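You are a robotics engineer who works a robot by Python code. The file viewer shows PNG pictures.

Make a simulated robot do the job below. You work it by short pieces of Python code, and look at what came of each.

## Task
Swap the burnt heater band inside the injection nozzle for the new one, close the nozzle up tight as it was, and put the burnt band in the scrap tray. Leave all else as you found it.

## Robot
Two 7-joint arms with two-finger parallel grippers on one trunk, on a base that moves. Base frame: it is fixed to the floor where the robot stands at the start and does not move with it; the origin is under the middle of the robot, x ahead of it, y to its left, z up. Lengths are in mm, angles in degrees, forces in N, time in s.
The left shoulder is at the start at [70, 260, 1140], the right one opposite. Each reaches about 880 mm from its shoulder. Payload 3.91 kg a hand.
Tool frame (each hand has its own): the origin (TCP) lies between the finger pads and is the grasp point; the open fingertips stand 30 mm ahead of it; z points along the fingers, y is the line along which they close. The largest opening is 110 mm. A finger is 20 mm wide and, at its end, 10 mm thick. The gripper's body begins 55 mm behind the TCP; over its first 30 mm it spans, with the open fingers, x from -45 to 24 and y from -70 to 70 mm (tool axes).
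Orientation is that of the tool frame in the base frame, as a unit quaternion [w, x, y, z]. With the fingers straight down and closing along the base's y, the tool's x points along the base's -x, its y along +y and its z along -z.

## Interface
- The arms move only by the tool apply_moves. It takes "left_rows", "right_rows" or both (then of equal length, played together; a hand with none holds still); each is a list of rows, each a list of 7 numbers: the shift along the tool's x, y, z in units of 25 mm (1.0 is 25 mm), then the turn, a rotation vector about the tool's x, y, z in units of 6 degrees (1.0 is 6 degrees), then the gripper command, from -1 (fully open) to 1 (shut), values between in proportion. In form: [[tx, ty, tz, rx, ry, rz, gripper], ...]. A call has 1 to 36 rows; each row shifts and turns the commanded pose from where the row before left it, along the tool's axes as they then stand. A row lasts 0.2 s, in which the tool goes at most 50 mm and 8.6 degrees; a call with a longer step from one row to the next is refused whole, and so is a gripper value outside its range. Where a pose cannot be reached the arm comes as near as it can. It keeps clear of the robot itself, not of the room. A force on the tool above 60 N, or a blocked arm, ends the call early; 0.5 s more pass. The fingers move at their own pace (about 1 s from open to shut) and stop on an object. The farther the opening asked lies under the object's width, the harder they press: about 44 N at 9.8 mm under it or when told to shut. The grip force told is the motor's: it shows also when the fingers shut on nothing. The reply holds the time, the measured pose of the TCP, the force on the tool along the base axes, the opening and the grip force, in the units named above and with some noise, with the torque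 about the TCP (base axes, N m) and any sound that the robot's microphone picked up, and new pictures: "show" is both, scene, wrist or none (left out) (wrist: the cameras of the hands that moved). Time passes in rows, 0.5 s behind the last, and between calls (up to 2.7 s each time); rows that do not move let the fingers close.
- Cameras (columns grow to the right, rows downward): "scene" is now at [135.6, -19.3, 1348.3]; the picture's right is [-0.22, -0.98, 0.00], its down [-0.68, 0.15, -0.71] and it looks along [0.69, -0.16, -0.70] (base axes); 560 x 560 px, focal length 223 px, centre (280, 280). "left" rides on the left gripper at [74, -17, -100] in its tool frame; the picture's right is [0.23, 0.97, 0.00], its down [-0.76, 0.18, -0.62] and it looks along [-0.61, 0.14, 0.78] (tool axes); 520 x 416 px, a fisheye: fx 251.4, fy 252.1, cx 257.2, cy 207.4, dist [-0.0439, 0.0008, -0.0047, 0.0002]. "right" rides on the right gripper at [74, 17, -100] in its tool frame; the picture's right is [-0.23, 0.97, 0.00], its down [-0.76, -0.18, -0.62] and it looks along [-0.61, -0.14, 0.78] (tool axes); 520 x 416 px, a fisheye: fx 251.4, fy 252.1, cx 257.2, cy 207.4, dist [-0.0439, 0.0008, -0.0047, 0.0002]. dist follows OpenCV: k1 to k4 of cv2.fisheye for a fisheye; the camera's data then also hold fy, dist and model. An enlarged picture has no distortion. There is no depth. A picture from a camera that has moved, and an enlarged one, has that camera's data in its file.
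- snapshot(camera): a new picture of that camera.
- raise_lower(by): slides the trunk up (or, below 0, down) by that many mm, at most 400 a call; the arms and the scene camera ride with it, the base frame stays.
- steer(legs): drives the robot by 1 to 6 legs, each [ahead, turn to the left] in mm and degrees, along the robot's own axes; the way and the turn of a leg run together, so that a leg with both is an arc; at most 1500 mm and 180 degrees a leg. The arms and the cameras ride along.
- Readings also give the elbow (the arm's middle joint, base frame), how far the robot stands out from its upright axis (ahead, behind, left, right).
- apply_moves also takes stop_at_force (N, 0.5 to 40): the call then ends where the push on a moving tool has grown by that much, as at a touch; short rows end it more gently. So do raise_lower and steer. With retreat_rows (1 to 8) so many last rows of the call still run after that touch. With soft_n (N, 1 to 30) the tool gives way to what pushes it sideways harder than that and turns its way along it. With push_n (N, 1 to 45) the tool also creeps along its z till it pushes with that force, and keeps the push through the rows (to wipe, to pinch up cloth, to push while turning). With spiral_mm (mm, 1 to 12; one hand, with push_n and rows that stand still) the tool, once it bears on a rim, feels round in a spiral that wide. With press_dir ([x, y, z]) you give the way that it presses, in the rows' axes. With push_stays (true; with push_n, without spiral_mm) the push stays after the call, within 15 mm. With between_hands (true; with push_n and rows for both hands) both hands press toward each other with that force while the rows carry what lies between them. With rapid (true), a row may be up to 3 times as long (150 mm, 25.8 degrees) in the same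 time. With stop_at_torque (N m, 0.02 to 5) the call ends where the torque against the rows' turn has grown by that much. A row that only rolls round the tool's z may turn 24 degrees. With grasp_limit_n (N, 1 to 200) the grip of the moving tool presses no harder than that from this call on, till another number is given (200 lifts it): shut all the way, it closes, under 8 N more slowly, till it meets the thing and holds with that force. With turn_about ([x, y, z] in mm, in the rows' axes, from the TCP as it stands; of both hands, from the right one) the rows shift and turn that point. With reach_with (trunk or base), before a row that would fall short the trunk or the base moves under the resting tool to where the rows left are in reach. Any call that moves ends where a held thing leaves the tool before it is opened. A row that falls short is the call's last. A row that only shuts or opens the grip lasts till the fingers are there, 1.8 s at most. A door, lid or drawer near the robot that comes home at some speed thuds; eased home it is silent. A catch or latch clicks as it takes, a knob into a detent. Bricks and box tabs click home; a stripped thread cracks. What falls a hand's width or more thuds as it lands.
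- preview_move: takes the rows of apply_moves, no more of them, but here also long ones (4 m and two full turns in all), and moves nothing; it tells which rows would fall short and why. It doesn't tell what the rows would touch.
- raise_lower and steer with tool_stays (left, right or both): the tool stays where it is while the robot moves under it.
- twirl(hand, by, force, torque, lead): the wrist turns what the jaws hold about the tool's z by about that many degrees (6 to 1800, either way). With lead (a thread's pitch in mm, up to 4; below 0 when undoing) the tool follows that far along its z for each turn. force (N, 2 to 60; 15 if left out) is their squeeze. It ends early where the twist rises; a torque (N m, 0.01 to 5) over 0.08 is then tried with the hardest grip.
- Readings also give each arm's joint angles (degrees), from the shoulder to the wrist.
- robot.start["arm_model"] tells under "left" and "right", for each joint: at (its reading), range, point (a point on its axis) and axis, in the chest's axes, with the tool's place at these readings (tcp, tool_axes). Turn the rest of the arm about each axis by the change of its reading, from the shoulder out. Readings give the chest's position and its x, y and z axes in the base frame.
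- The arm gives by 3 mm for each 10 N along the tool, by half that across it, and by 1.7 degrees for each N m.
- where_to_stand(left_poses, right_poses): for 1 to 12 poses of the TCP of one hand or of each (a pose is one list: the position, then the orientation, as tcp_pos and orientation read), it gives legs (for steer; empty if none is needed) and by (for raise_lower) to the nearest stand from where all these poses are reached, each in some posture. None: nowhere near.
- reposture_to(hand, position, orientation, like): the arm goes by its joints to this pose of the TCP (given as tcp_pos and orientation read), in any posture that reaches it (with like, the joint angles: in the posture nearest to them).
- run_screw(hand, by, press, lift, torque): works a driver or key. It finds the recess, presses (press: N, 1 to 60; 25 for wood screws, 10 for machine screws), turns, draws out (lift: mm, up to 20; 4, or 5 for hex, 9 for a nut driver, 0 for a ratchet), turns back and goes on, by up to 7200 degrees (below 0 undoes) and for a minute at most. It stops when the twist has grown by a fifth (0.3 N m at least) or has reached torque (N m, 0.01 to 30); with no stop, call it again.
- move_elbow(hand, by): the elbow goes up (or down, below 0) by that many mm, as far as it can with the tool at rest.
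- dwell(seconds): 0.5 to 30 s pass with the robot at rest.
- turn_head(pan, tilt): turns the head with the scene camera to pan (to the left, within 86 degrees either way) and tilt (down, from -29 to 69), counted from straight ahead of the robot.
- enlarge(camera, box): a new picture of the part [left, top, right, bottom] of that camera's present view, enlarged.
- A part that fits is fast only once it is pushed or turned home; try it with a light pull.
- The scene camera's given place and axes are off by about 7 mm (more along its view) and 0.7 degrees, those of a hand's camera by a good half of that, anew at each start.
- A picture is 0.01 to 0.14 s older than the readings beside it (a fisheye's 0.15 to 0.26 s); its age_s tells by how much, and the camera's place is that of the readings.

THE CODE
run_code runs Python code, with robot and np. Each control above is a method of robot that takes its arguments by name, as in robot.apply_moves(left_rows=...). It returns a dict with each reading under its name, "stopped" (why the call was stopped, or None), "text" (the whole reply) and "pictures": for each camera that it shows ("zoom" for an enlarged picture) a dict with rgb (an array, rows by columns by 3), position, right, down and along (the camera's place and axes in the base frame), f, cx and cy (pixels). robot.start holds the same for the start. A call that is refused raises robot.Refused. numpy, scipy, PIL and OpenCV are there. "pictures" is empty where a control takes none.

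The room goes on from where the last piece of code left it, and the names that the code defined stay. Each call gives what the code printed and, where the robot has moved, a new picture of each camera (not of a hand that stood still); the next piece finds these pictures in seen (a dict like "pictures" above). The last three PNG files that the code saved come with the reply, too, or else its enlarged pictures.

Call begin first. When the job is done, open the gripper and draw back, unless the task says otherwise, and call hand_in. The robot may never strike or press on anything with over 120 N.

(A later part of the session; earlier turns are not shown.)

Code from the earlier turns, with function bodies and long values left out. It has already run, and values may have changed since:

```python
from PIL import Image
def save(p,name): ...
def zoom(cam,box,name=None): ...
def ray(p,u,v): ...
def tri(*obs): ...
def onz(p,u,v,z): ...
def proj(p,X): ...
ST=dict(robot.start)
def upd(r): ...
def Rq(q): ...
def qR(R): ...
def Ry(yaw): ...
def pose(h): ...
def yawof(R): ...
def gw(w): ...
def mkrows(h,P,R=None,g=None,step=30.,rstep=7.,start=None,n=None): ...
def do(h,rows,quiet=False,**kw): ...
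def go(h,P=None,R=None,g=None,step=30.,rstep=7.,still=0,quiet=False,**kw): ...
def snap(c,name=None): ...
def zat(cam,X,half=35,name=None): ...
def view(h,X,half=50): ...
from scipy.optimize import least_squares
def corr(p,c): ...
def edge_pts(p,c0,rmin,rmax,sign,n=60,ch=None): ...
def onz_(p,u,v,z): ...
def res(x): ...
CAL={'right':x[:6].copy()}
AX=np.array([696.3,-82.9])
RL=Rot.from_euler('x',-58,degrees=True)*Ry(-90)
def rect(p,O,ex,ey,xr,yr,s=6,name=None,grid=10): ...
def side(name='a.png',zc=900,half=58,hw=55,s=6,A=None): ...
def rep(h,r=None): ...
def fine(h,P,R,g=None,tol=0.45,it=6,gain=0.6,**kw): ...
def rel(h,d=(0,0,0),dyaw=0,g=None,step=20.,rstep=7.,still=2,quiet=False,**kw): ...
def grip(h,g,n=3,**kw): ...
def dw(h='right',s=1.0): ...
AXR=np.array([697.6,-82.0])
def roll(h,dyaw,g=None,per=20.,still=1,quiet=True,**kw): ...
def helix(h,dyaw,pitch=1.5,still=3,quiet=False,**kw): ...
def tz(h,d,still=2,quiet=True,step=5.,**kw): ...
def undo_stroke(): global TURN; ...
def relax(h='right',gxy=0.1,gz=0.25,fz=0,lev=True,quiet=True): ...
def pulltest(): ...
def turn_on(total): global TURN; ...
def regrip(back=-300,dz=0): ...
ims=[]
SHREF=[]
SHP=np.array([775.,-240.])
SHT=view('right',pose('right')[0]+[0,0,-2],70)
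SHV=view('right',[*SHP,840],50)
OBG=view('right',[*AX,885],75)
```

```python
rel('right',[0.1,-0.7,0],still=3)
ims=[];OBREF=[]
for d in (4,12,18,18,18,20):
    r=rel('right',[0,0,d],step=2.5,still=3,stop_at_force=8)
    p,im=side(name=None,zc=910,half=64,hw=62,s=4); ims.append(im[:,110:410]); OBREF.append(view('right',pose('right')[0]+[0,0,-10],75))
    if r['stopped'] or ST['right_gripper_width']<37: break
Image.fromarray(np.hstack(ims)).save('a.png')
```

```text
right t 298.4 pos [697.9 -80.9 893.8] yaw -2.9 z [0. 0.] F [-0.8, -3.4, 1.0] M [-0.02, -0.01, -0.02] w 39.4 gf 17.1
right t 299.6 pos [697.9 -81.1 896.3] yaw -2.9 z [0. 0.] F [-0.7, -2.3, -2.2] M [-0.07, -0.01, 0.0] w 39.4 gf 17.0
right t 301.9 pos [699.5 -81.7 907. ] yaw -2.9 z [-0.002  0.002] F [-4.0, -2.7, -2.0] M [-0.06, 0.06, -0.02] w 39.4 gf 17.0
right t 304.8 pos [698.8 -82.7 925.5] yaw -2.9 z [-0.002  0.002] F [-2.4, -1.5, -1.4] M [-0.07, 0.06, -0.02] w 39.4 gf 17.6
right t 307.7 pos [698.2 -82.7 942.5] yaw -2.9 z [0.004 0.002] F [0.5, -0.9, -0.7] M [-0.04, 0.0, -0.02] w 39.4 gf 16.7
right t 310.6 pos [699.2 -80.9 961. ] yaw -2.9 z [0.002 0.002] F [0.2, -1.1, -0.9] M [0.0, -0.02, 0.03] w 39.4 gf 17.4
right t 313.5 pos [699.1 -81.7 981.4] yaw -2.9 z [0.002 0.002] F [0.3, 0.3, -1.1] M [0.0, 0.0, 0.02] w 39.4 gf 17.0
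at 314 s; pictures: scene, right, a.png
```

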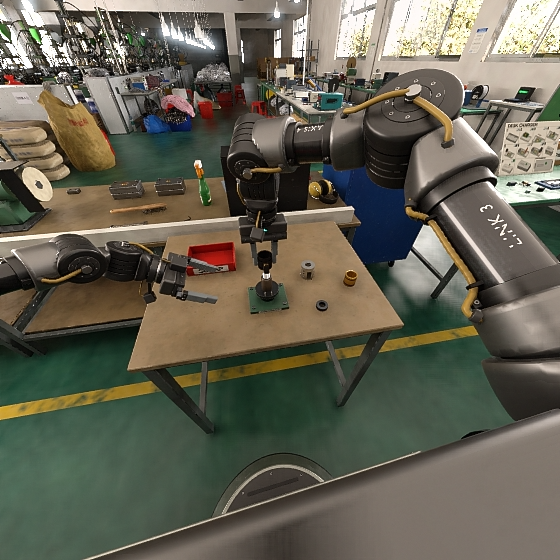

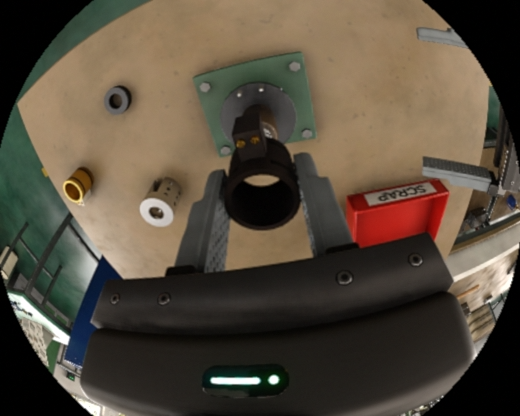

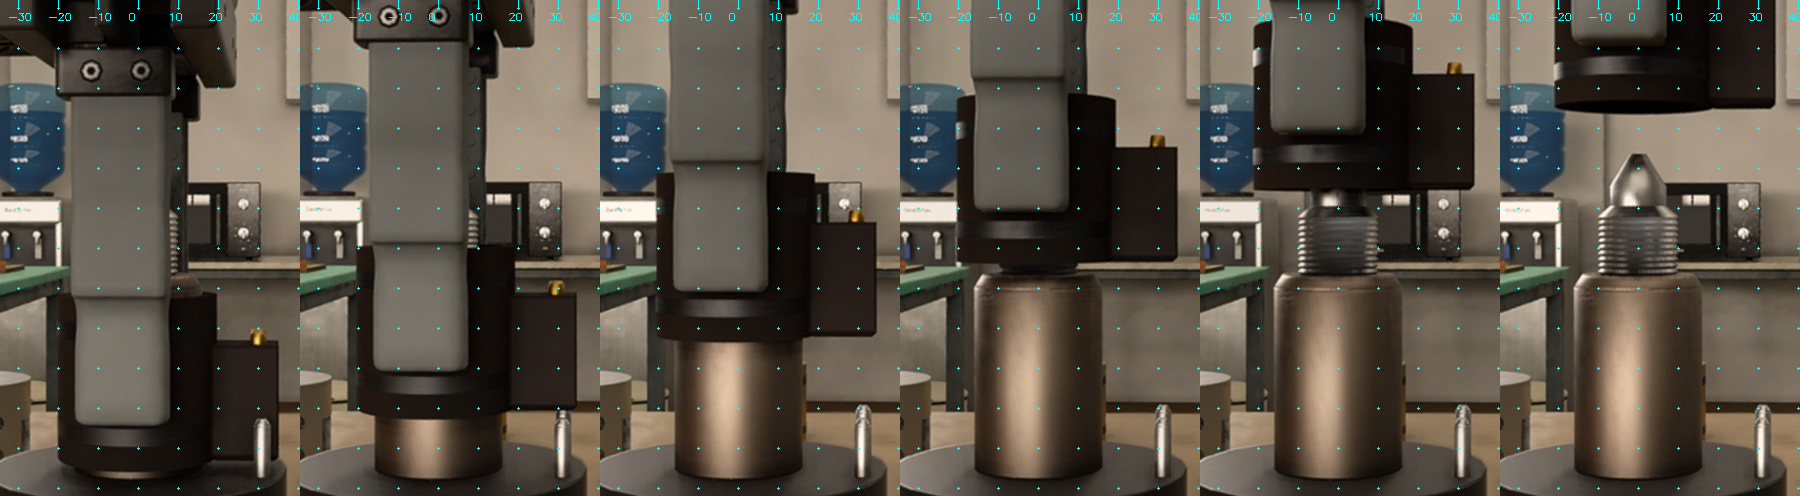

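```python
rel('right',[0,0,20],still=3)
TR=corr(view('right',[905,90,820],75),CAL['right']); save(TR,'a.png')
TS=zoom('scene',[180,230,244,294],'b.png')
for P in ([900,70,900],[900,70,850],[890,60,850]):
    print(P,robot.preview_move(right_rows=mkrows('right',P,Ry(20),step=60,rstep=20))['text'])
```

```text
right t 314.9 pos [ 698.6  -81.7 1001. ] yaw -2.9 z [0.002 0.002] F [-0.5, 0.1, -0.8] M [-0.01, 0.0, -0.05] w 39.4 gf 17.5
[900, 70, 900] right hand would fall short: row 2, 3, 4, 5 (row 2: joint 3 at its end (1 is at the shoulder); short by 14.0 mm and 1.0 degrees; no clear posture reaches the last pose from here; it does with the base 200.0 mm ahead and 0.0 to the left; with reach_with the robot looks for a place from which the rows are in reach)
[900, 70, 850] right hand would fall short: row 2, 3, 4, 5 (row 2: joint 3 at its end (1 is at the shoulder); short by 13.0 mm and 1.0 degrees; no clear posture reaches the last pose from here; it does with the base 300.0 mm ahead and 0.0 to the left; with reach_with the robot looks for a place from which the rows are in reach)
[890, 60, 850] right hand would fall short: row 2, 3, 4, 5 (row 2: joint 3 at its end (1 is at the shoulder); short by 7.0 mm and 1.0 degrees; no clear posture reaches the last pose from here; it does with the base 200.0 mm ahead and 0.0 to the left; with reach_with the robot looks for a place from which the rows are in reach)
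at 315 s; pictures: scene, right, a.png, b.png
```

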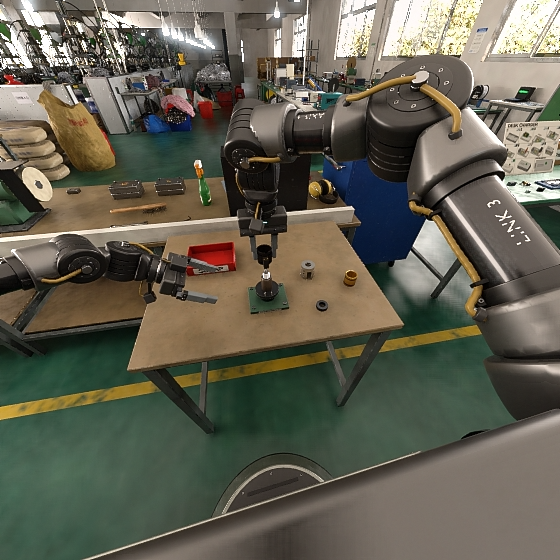

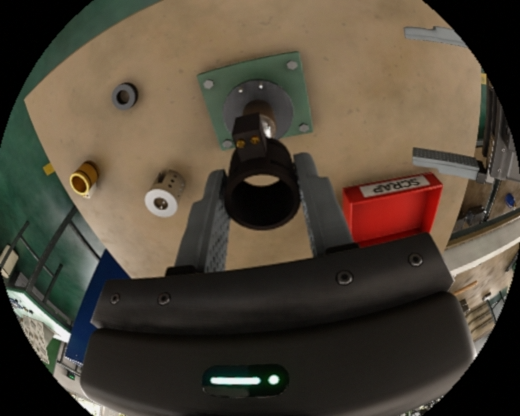

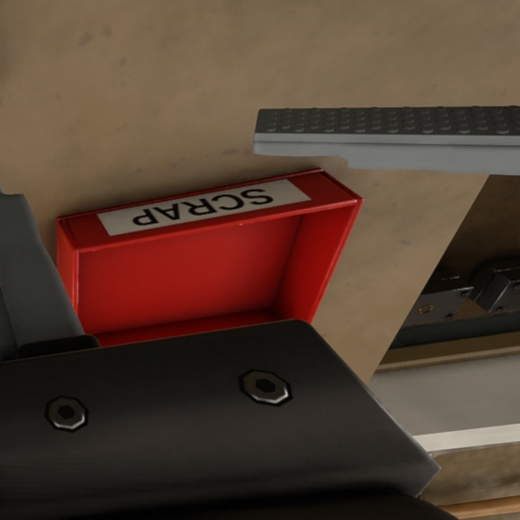

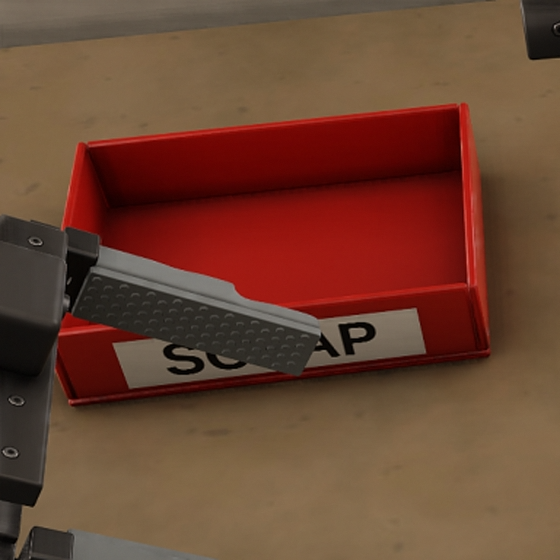

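```python
OBP=np.array([670.,75.])
print(robot.preview_move(left_rows=mkrows('left',[690,280,960],RL))['text'])
print(robot.preview_move(right_rows=mkrows('right',[*OBP,1000],Ry(25))+mkrows('right',[*OBP,840],Ry(25),start=(np.array([*OBP,1000]),Ry(25))))['text'])
go('left',[690,280,960],RL,step=25,still=1)
print(ST['left_elbow'])
```

```text
every row is in reach
right hand would fall short: row 12 (row 12: the arm would meet the other arm; short by 15.0 mm and 0.0 degrees; the last pose is in reach with the trunk moved by -50.0 mm; with reach_with the robot looks for a place from which the rows are in reach)
left t 317.1 pos [688.4 280.9 961.4] yaw -90.4 z [ 0.001 -0.847] F [-0.3, -0.1, -0.3] M [0.01, 0.02, 0.0] w 110.0 gf 0.1
[423.3, 543.3, 1166.8]
at 317 s; pictures: scene, left
```

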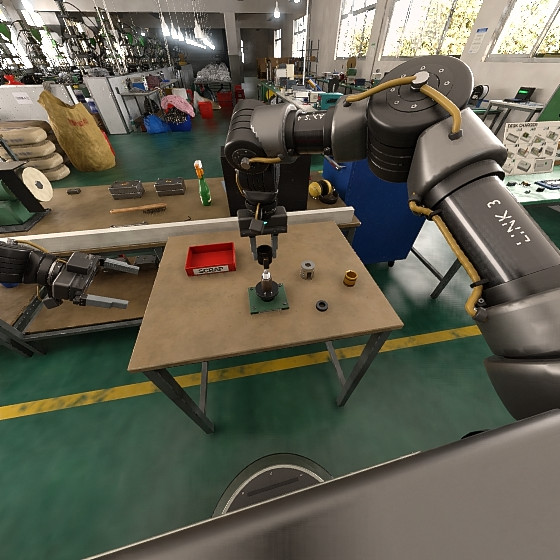

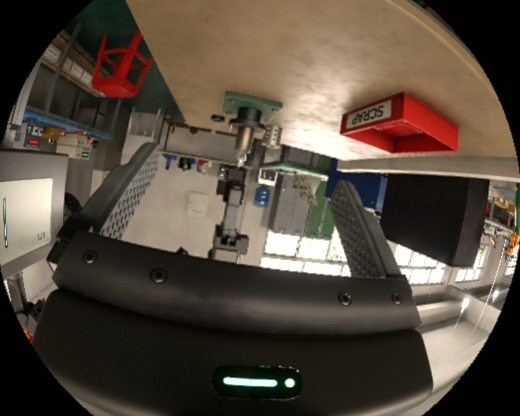

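```python
t=robot.preview_move(right_rows=mkrows('right',[*OBP,1000],Ry(25))+mkrows('right',[*OBP,840],Ry(25),start=(np.array([*OBP,1000]),Ry(25))))['text'];print(t)
if 'every row' in t:
    go('right',[*OBP,1000],Ry(25),step=20,still=1)
    go('right',[*OBP,856],Ry(25),step=20,still=2)
    r=tz('right',-24,step=1.5,stop_at_force=3,quiet=False)
    if r['stopped']:
        tz('right',-0.6,still=2)
        grip('right',gw(44),n=2); grip('right',gw(58),n=2)
        rel('right',[0,0,60],step=10,still=2)
        OBV=corr(view('right',[*OBP,830],55),CAL['right']); save(OBV,'a.png')
```

```text
every row is in reach
right t 319.2 pos [670.9  75.2 999.9] yaw 24.7 z [-0.009  0.002] F [-0.1, -0.6, -1.3] M [0.0, -0.02, -0.01] w 39.4 gf 17.7
right t 321.4 pos [669.9  74.1 855.8] yaw 25.3 z [-0.002 -0.   ] F [0.3, -0.7, -1.5] M [-0.03, -0.04, 0.02] w 39.4 gf 17.4
right t 324.3 pos [671.8  74.1 842.6] yaw 25.3 z [-0.002 -0.   ] F [-0.4, 0.4, 0.8] M [0.01, -0.02, 0.0] w 39.4 gf 17.5
   >> stopped in row 12 (right hand): the force on the tool changed by as much as was asked; the commanded pose now lies on the row's line, as far along as the tool got
right t 325.9 pos [671.1  76.9 840.6] yaw 25.3 z [-0.002 -0.   ] F [-0.6, -0.1, -0.5] M [0.02, 0.0, -0.03] w 46.5 gf 0.1
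right t 326.7 pos [670.9  74.9 840. ] yaw 25.3 z [-0.002 -0.   ] F [0.9, 0.6, 0.0] M [-0.01, 0.03, -0.01] w 58.4 gf 0.1
right t 328.4 pos [670.6  75.9 902. ] yaw 25.3 z [-0.002 -0.   ] F [-0.2, 0.2, 0.0] M [-0.01, 0.0, 0.0] w 58.4 gf 0.0
at 328 s; pictures: scene, right, a.png
```

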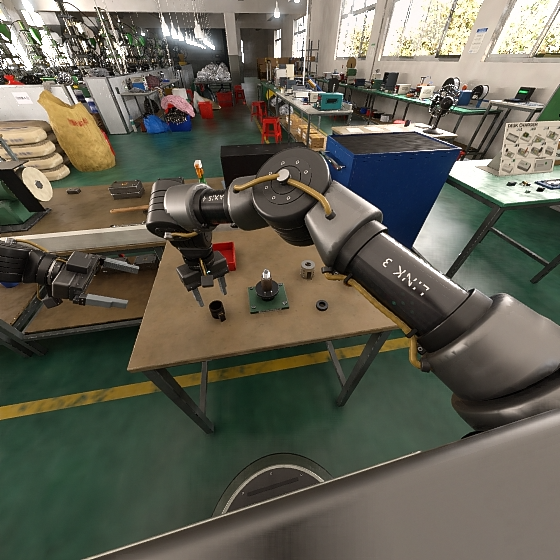

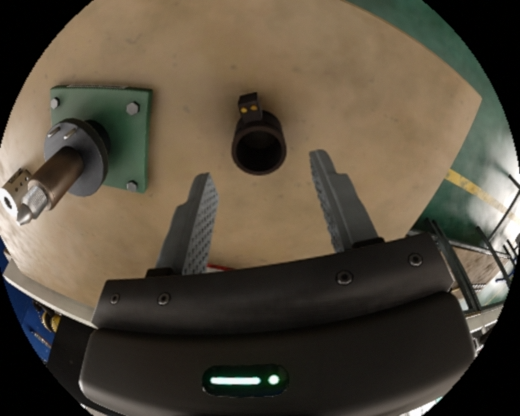

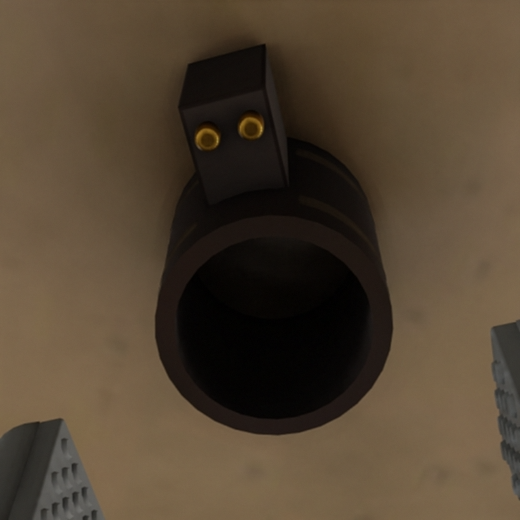

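```python
NBP=np.array([703.0,-369.0])
rel('right',[0,0,110],step=25,still=0)
go('right',[*NBP,1010],Ry(152.6),step=30,still=1)
go('right',[*NBP,902],Ry(152.6),step=25,still=3)
NB1=corr(view('right',[*NBP,830],55),CAL['right']); save(NB1,'a.png')
go('left',[690,85,925],RL,step=25,still=3)
p,im=side(name='b.png',zc=900)
```

```text
right t 329.9 pos [ 670.2   77.9 1010.8] yaw 25.3 z [-0.002 -0.   ] F [0.4, 0.4, 0.4] M [-0.03, 0.03, 0.03] w 58.4 gf 0.0
right t 334.2 pos [ 702.3 -371.  1010.7] yaw 152.5 z [ 0.002 -0.   ] F [-0.2, 0.2, 1.4] M [-0.01, -0.01, 0.03] w 58.4 gf 0.1
right t 335.8 pos [ 701.8 -369.8  902.2] yaw 152.3 z [ 0.004 -0.001] F [-0.6, -1.1, 0.0] M [0.01, 0.02, 0.0] w 58.4 gf 0.1
left t 338.4 pos [689.8  84.8 923.3] yaw -90.1 z [-0.001 -0.85 ] F [-0.6, -0.6, 0.5] M [0.01, -0.01, 0.01] w 110.0 gf 0.0
at 339 s; pictures: scene, right, left, a.png, b.png
```

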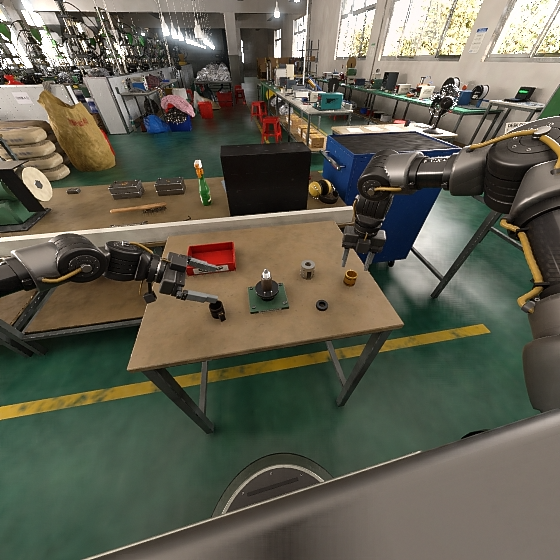

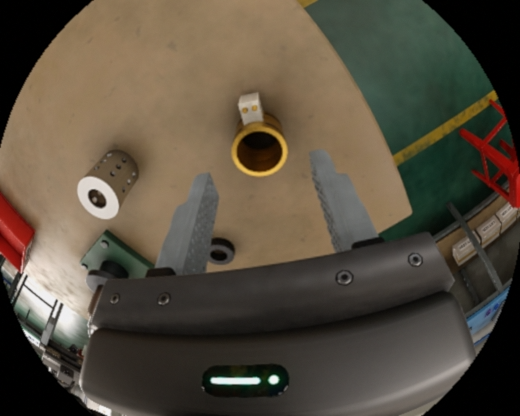

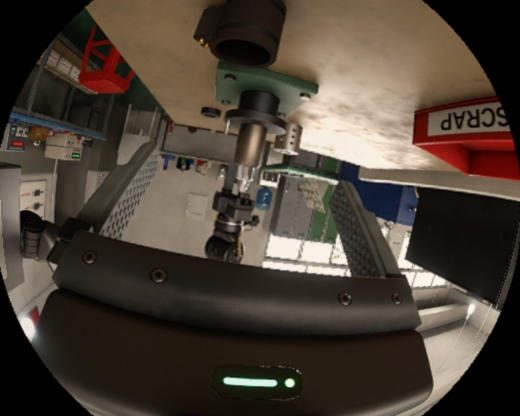

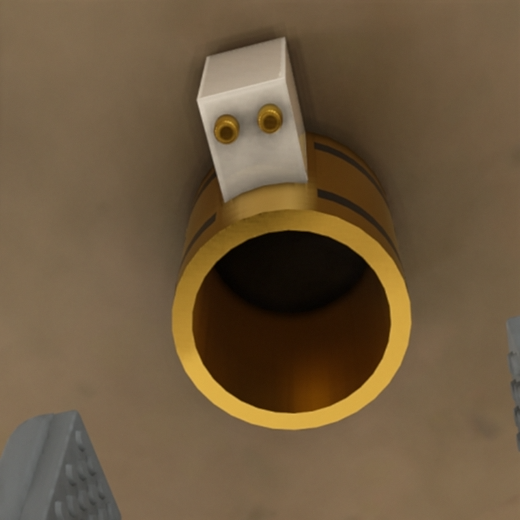

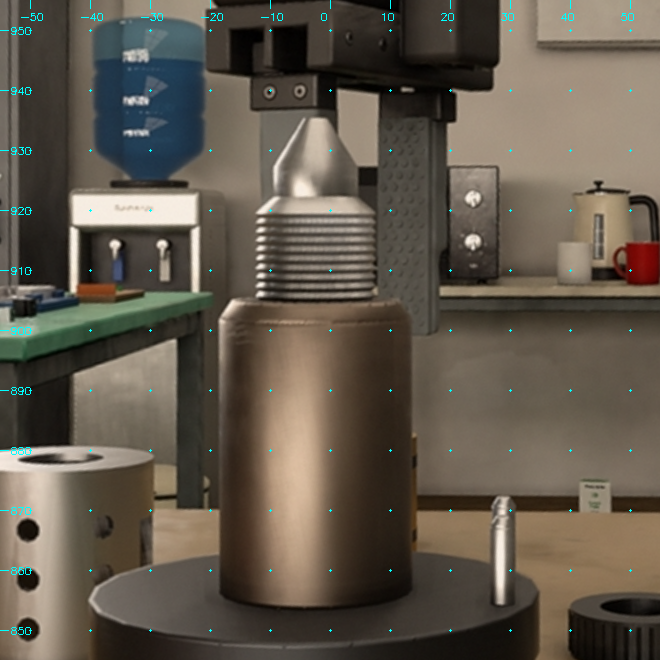

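```python
CAL['left'][:3]+=pose('left')[1].inv().apply([-2.4,0,-1.8])
def fitc(P):
    A=np.c_[2*P[:,0],2*P[:,1],np.ones(len(P))]; s=np.linalg.lstsq(A,(P[:,:2]**2).sum(1),rcond=None)[0]
    c=s[:2]; r=np.sqrt(s[2]+c@c)
    f=least_squares(lambda x:np.linalg.norm(P[:,:2]-x[:2],axis=1)-x[2],[*c,r],loss='cauchy',f_scale=0.15)
    return f.x
def circ(p,pts,z): return fitc(np.array([onz_(p,u,v,z) for u,v in pts]))
e=edge_pts(NB1,(291,321),75,108,1); cN=circ(NB1,e,844.3); print(cN, NB1['tcp'][0], cN[:2]-NB1['tcp'][0][:2])
sc=[onz_(NB1,227,130,834.7),onz_(NB1,270,119,834.7)]; m=(sc[0]+sc[1])/2; print('dir',np.degrees(np.arctan2(*(m[:2]-cN[:2])[::-1]))+180,yawof(NB1['tcp'][1]))
cO=circ(OBV,[(155,325),(392,322),(275,435),(272,216),(190,402),(358,402)],844.3); print(cO,OBV['tcp'][0],cO[:2]-OBV['tcp'][0][:2])
sc=[onz_(OBV,208,138,834.7),onz_(OBV,251,127,834.7)]; m=(sc[0]+sc[1])/2; print('dir',np.degrees(np.arctan2(*(m[:2]-cO[:2])[::-1]))+180,yawof(OBV['tcp'][1]))
```

```text
[ 701.5798658  -370.79486412   16.00951233] [ 701.8 -369.8  902.2] [-0.2201342  -0.99486412]
dir 152.2588939985522 152.344303554738
[670.97573112  75.36327831  19.19630597] [670.6  75.9 902. ] [ 0.37573112 -0.53672169]
dir 25.554640090252406 25.293731464224997
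at 339 s; pictures: none, as the robot has not moved
```

```python
rel('right',[-0.2,-1.0,0],still=1)
r=rel('right',[0,0,-59],step=5,still=3,stop_at_force=5)
grip('right',1,n=3,grasp_limit_n=18); dw()
NBG=view('right',pose('right')[0]+[0,0,-10],75); save(NBG,'a.png')
rel('right',[0,0,30],step=8,still=2)
NBH=view('right',pose('right')[0]+[0,0,-10],75); save(NBH,'b.png'); save(OBREF[-1],'c.png')
```

```text
right t 339.6 pos [ 703.1 -371.4  902.3] yaw 152.3 z [ 0.004 -0.001] F [0.6, 0.2, -0.2] M [-0.01, 0.01, 0.01] w 58.4 gf 0.0
right t 342.8 pos [ 702.2 -371.1  842.4] yaw 152.3 z [ 0.002 -0.   ] F [0.5, 0.2, -0.3] M [-0.01, 0.0, 0.02] w 58.4 gf 0.0
right t 344.8 pos [ 702.4 -371.2  842.3] yaw 152.8 z [ 0.002 -0.   ] F [0.4, 0.2, 0.4] M [-0.05, 0.01, 0.02] w 38.9 gf 17.0
right t 345.8 pos [ 702.4 -371.2  842.3] yaw 152.8 z [ 0.002 -0.   ] F [0.0, -0.8, 0.6] M [-0.02, -0.01, 0.0] w 38.9 gf 16.3
right t 347.4 pos [ 703.7 -371.6  873.5] yaw 152.8 z [0.002 0.001] F [0.4, -1.2, -0.9] M [-0.01, -0.01, 0.02] w 38.9 gf 16.9
at 347 s; pictures: scene, right, a.png, b.png, c.png
```

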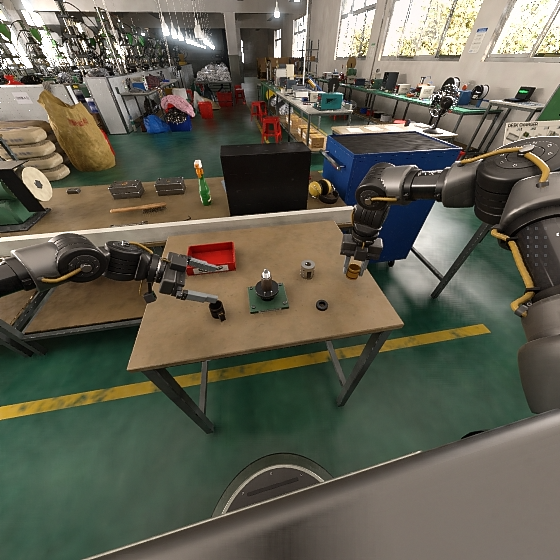

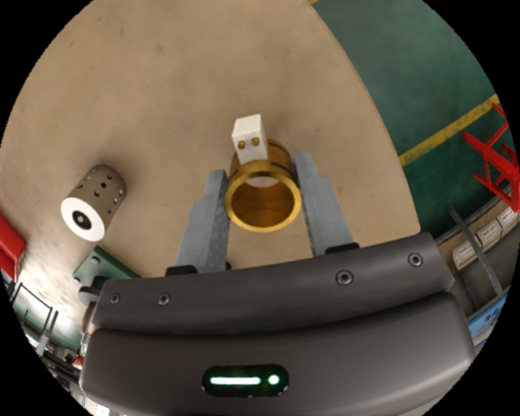

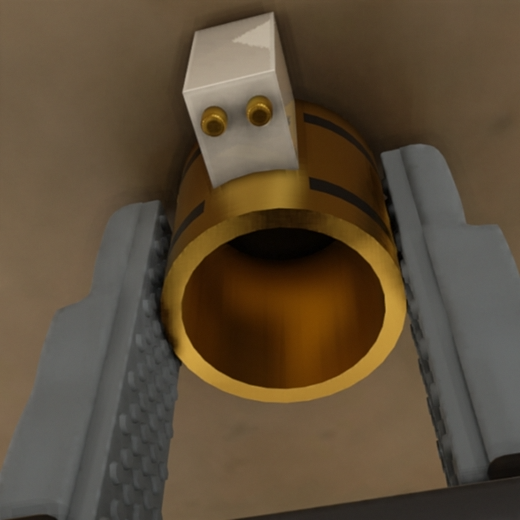

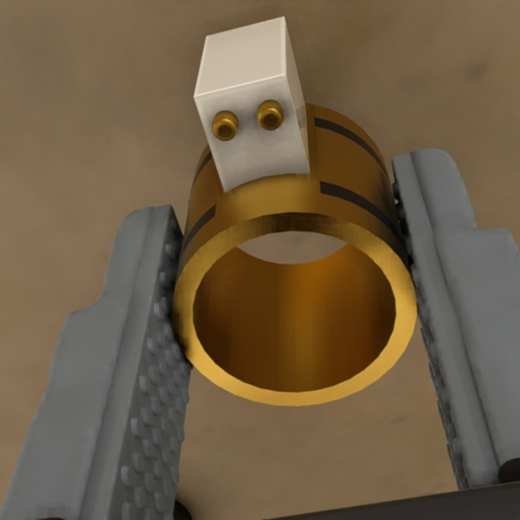

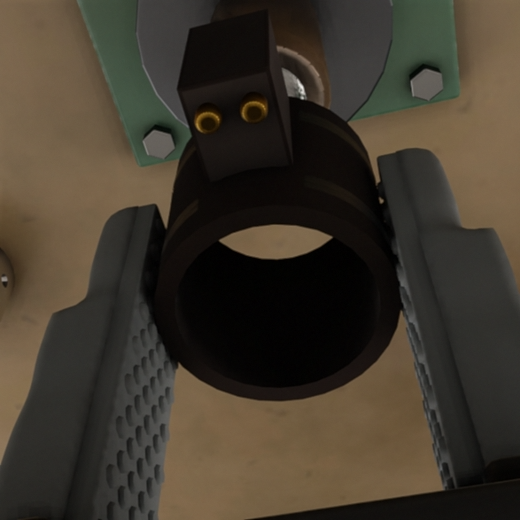

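```python
rel('right',[0,0,130],step=20,still=0)
go('right',[703,-250,1005],Ry(30),step=20,still=0)
go('right',[*AXR,1000],Ry(-2.8),step=20,still=3)
go('right',[*AXR,975],Ry(-2.8),step=6,still=3)
p,im=side(name='a.png',zc=930)
zoom('scene',[246,250,286,290],'b.png')
save(view('right',pose('right')[0]+[0,0,-25],75),'c.png')
```

```text
right t 349.2 pos [ 702.1 -370.4 1002.9] yaw 152.8 z [0.002 0.001] F [-0.7, 0.4, -0.6] M [0.02, 0.01, -0.01] w 38.9 gf 16.0
right t 353.3 pos [ 703.  -249.7 1004.9] yaw 29.8 z [-0.001 -0.004] F [-0.1, 0.2, -0.5] M [-0.02, 0.02, 0.02] w 38.9 gf 16.7
right t 355.9 pos [698.6 -82.5 999.5] yaw -2.6 z [0.002 0.004] F [-1.0, -0.2, -1.3] M [-0.03, -0.01, 0.02] w 38.9 gf 16.6
right t 357.5 pos [696.8 -81.2 976. ] yaw -2.6 z [0.002 0.004] F [0.0, -0.6, -1.1] M [0.0, -0.01, 0.0] w 38.9 gf 16.7
at 358 s; pictures: scene, right, a.png, b.png, c.png
```

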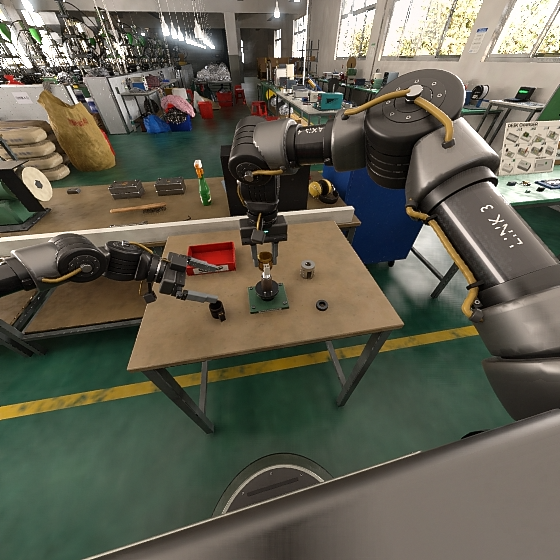

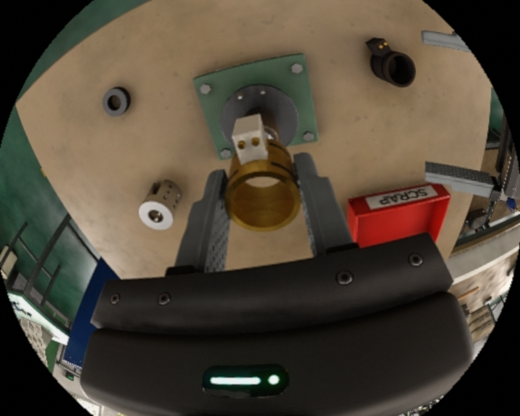

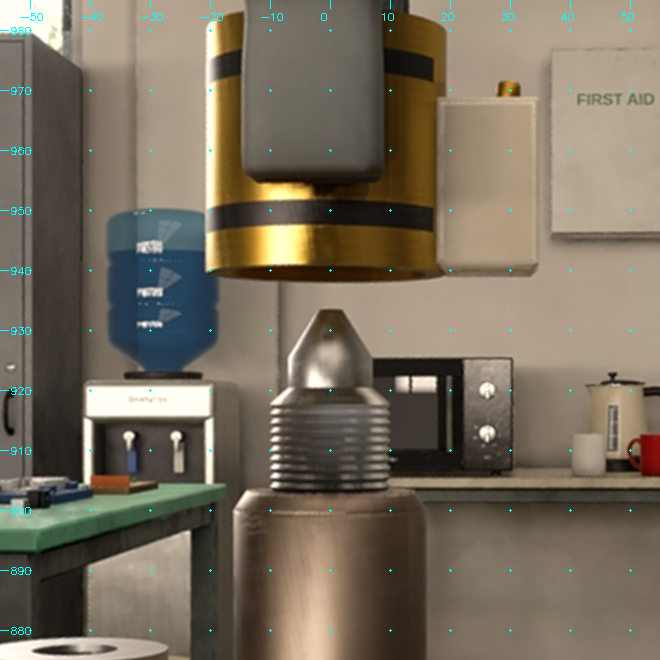

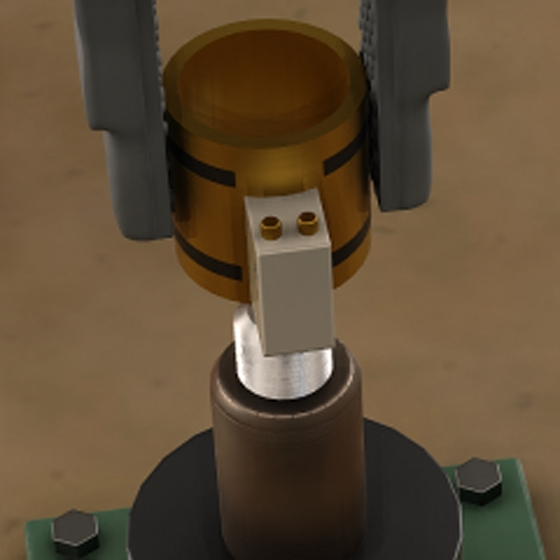

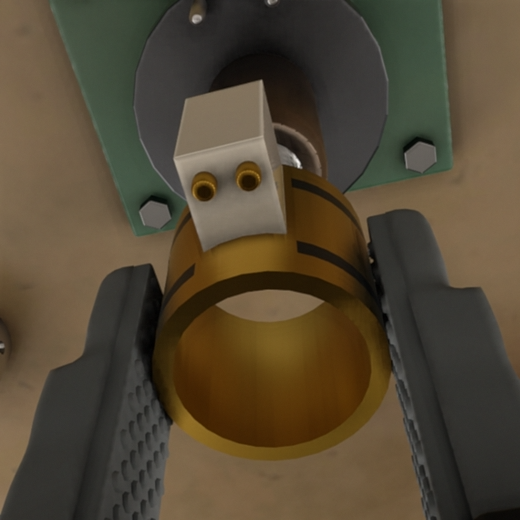

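```python
r=rel('right',[-0.5,0,-33],step=3,still=3,stop_at_force=4)
p,im=side(name='a.png',zc=905)
SZ=zoom('scene',[246,258,286,298],'b.png')
W=corr(view('right',pose('right')[0]+[0,0,-25],75),CAL['right']); save(W,'c.png')
```

```text
right t 361.2 pos [695.9 -82.6 942.7] yaw -2.6 z [0.002 0.004] F [0.2, 0.3, -0.6] M [0.01, -0.01, -0.01] w 38.9 gf 16.6
at 362 s; pictures: scene, right, a.png, b.png, c.png
```

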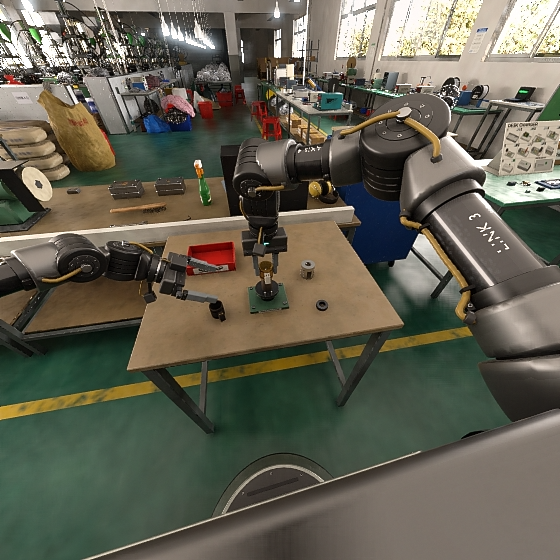

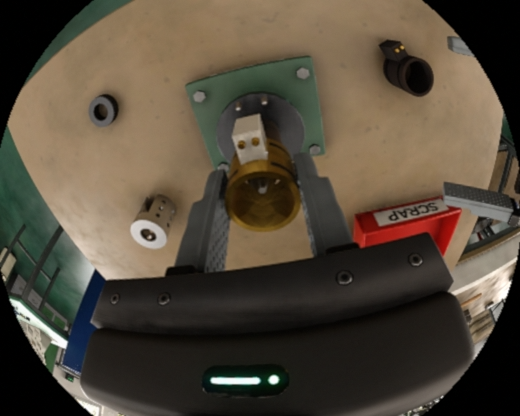

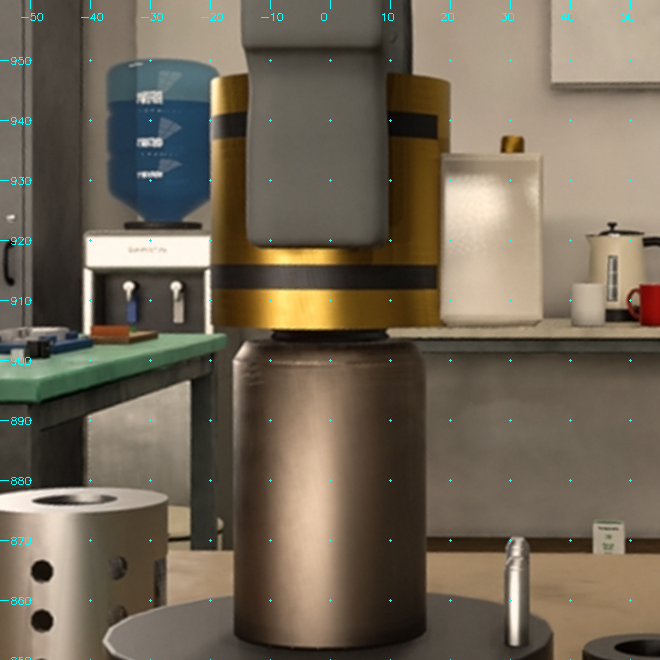

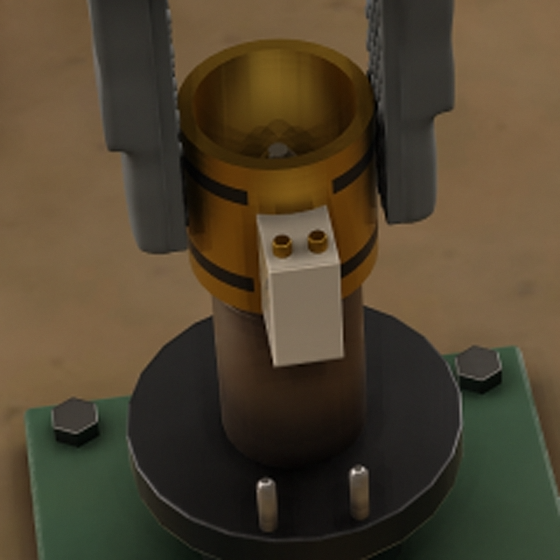

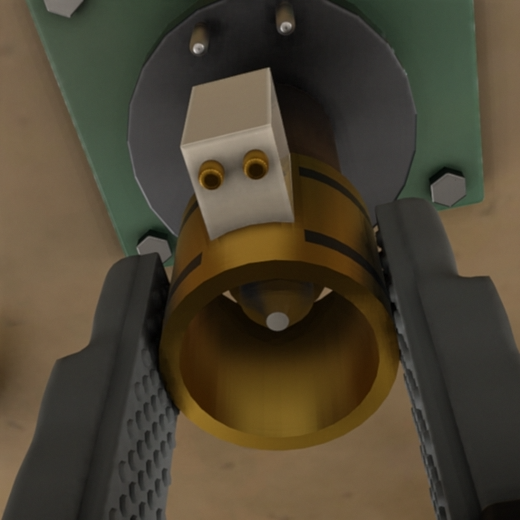

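```python
rel('right',[0,-0.7,0],still=1)
for d in (8,10,15):
    r=rel('right',[0,0,-d],step=1.5,still=3,stop_at_force=6)
    if r['stopped']: break
    relax(gz=0,gxy=0.12,lev=False)
p,im=side(name='a.png',zc=895)
SZ=zoom('scene',[246,264,286,304],'b.png')
W=corr(view('right',pose('right')[0]+[0,0,-30],75),CAL['right']); save(W,'c.png')
```

```text
right t 362.2 pos [695.5 -83.  942.1] yaw -2.6 z [0.002 0.004] F [0.2, 0.8, -0.8] M [0.01, -0.01, -0.02] w 38.9 gf 16.5
right t 364.2 pos [697.4 -83.1 937. ] yaw -2.5 z [0. 0.] F [0.1, 2.2, -1.5] M [0.11, 0.02, -0.01] w 38.9 gf 16.9
right t 367.3 pos [697.2 -83.2 926.7] yaw -2.5 z [0. 0.] F [-1.6, 1.2, -1.8] M [0.07, 0.04, 0.0] w 38.9 gf 17.2
right t 371.0 pos [696.6 -83.4 909.8] yaw -2.5 z [-0.    -0.002] F [-0.2, -0.5, -0.8] M [0.0, -0.02, 0.0] w 38.9 gf 16.4
at 372 s; pictures: scene, right, a.png, b.png, c.png
```

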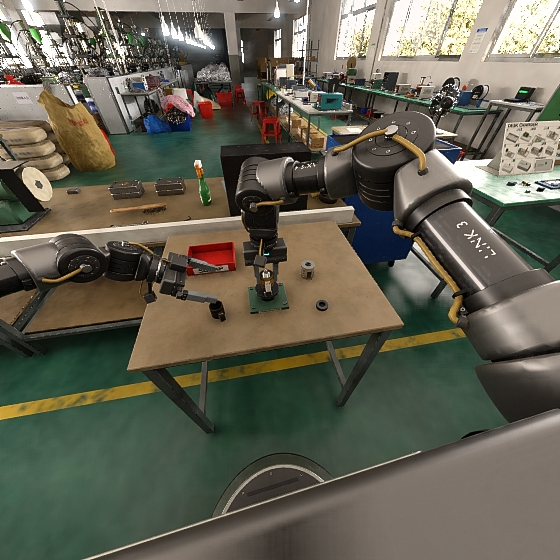

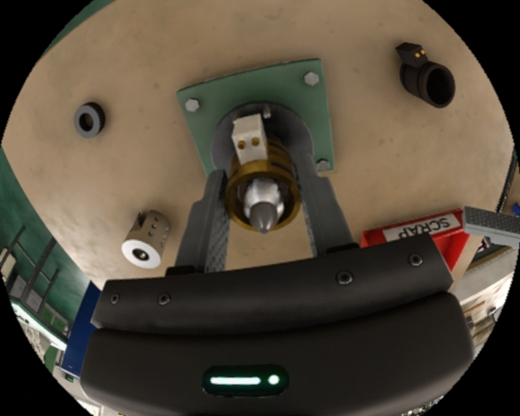

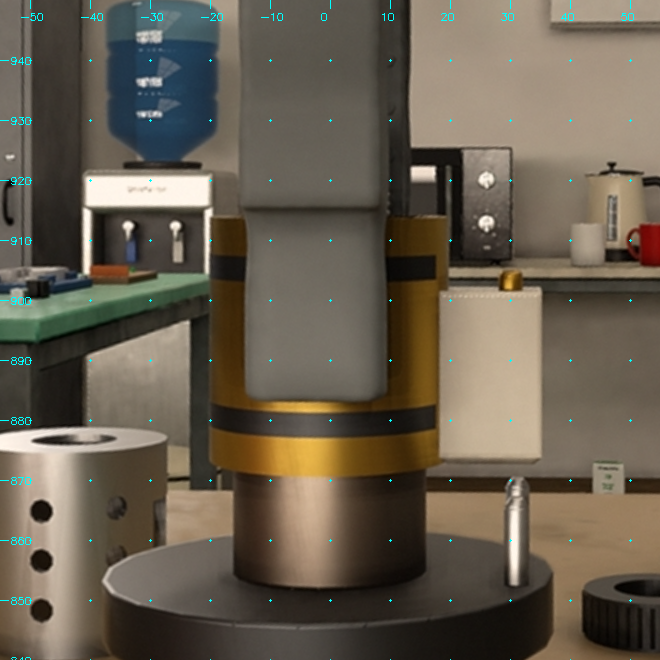

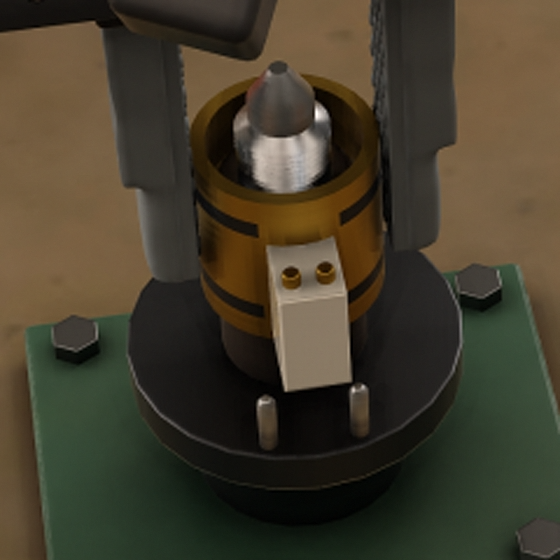

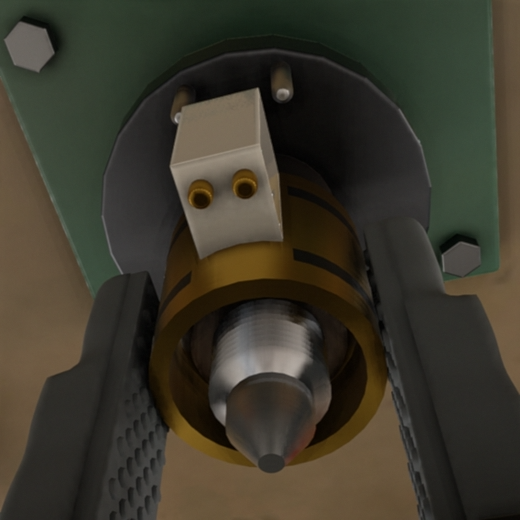

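```python
rel('right',dyaw=-1.3,still=2)
r=rel('right',[0,0,-8],step=1.0,still=3,stop_at_force=4)
zoom('scene',[246,264,286,304],'b.png')
if not r['stopped']:
    r=rel('right',[0,0,-14],step=1.0,still=3,stop_at_force=5)
dw()
p,im=side(name='a.png',zc=895)
zoom('scene',[246,264,286,304],'c.png');
```

```text
right t 373.1 pos [696.9 -83.4 909.3] yaw -4.0 z [-0.002 -0.004] F [-0.6, -0.1, -0.8] M [-0.01, 0.0, 0.0] w 38.9 gf 16.4
right t 375.5 pos [695.7 -82.  902.3] yaw -4.0 z [-0.002 -0.004] F [0.9, -0.2, -0.6] M [-0.03, -0.01, 0.04] w 38.9 gf 17.1
right t 379.0 pos [696.1 -83.  892. ] yaw -4.0 z [-0.002 -0.004] F [0.2, -0.9, 0.9] M [0.03, 0.03, 0.03] w 38.9 gf 16.7
   >> stopped in row 15 (right hand): the force on the tool changed by as much as was asked; the commanded pose now lies on the row's line, as far along as the tool got
right t 380.0 pos [696.1 -83.  892. ] yaw -4.0 z [-0.002 -0.004] F [0.3, -0.8, 0.6] M [0.01, 0.0, 0.02] w 38.9 gf 16.8
at 380 s; pictures: scene, right, b.png, a.png, c.png
```

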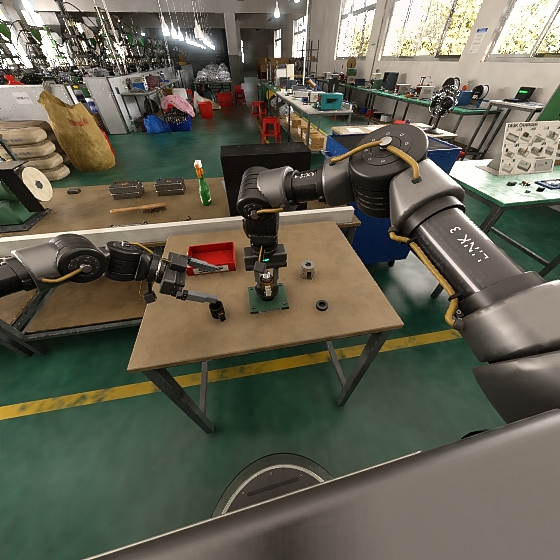

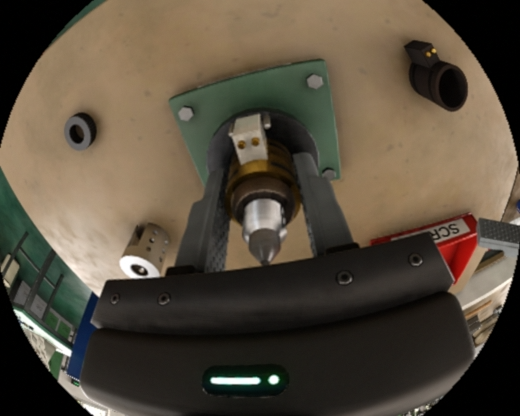

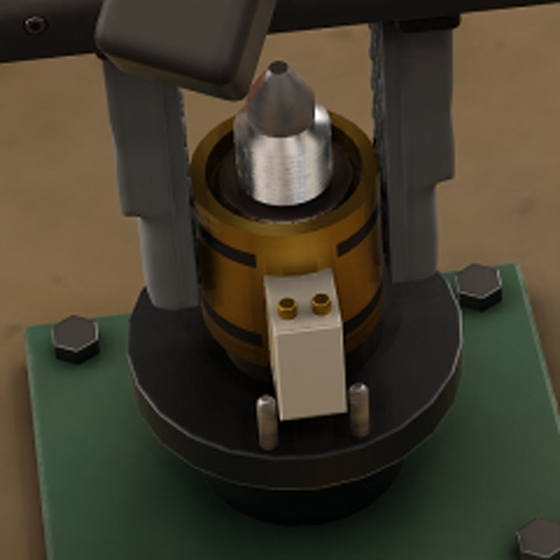

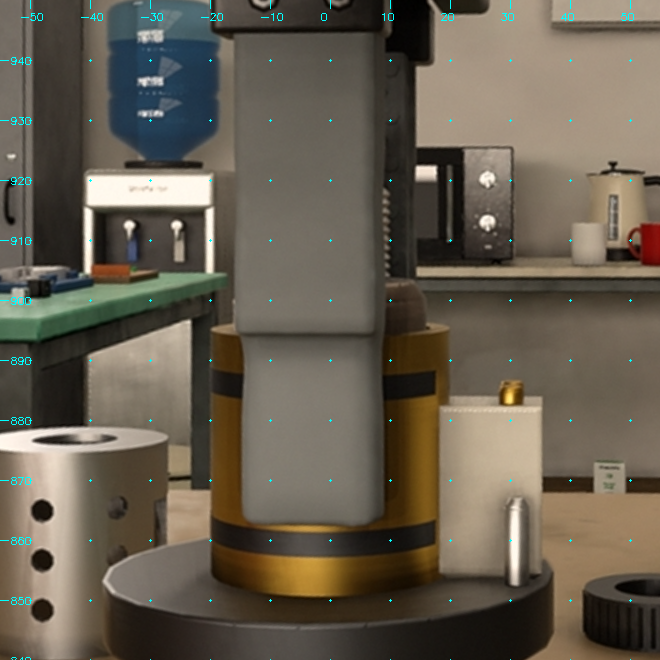

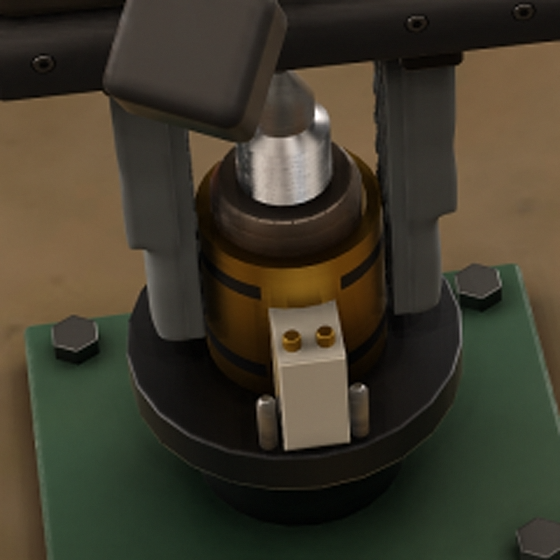

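```python
tz('right',-1.5,still=4,quiet=False)
tz('right',1.2,still=2)
grip('right',gw(44),n=2); grip('right',gw(64),n=2)
rel('right',[0,0,50],step=8,still=0)
rel('right',[0,0,50],step=20,still=2)
p,im=side(name='a.png',zc=895)
go('right',[773,-239,990],Ry(4.8),step=25,still=0)
go('right',[773,-239,908],Ry(4.8),step=20,still=3)
SV2=corr(view('right',[*SHP,840],50),CAL['right']); save(SV2,'b.png')
```

```text
right t 381.5 pos [696.2 -83.  892. ] yaw -4.0 z [-0.002 -0.004] F [-1.1, -0.8, 2.9] M [0.06, 0.03, 0.0] w 38.9 gf 16.5
right t 383.2 pos [696.5 -82.7 891.7] yaw -4.0 z [-0.002 -0.004] F [0.1, -0.6, -0.3] M [0.02, -0.01, -0.04] w 46.5 gf 0.0
right t 384.2 pos [696.2 -82.3 892.8] yaw -4.0 z [-0.002 -0.004] F [0.0, -0.2, -0.8] M [-0.04, 0.02, 0.01] w 64.8 gf 0.0
right t 386.0 pos [697.6 -81.5 942.9] yaw -4.0 z [-0.002 -0.004] F [-1.0, 0.1, 0.9] M [-0.01, -0.01, 0.01] w 64.8 gf 0.1
right t 387.2 pos [697.2 -82.7 990.8] yaw -4.0 z [-0.002 -0.004] F [0.0, -0.2, -0.3] M [0.01, -0.02, -0.02] w 64.8 gf 0.1
right t 389.7 pos [ 770.  -239.   991.3] yaw 4.5 z [-0.002  0.004] F [0.8, -0.9, -0.1] M [0.01, 0.02, 0.02] w 64.8 gf 0.1
right t 391.3 pos [ 773.2 -240.2  907.1] yaw 5.0 z [ 0.004 -0.002] F [-0.3, -0.3, 0.0] M [0.01, 0.0, 0.02] w 64.8 gf 0.2
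at 391 s; pictures: scene, right, a.png, b.png
```

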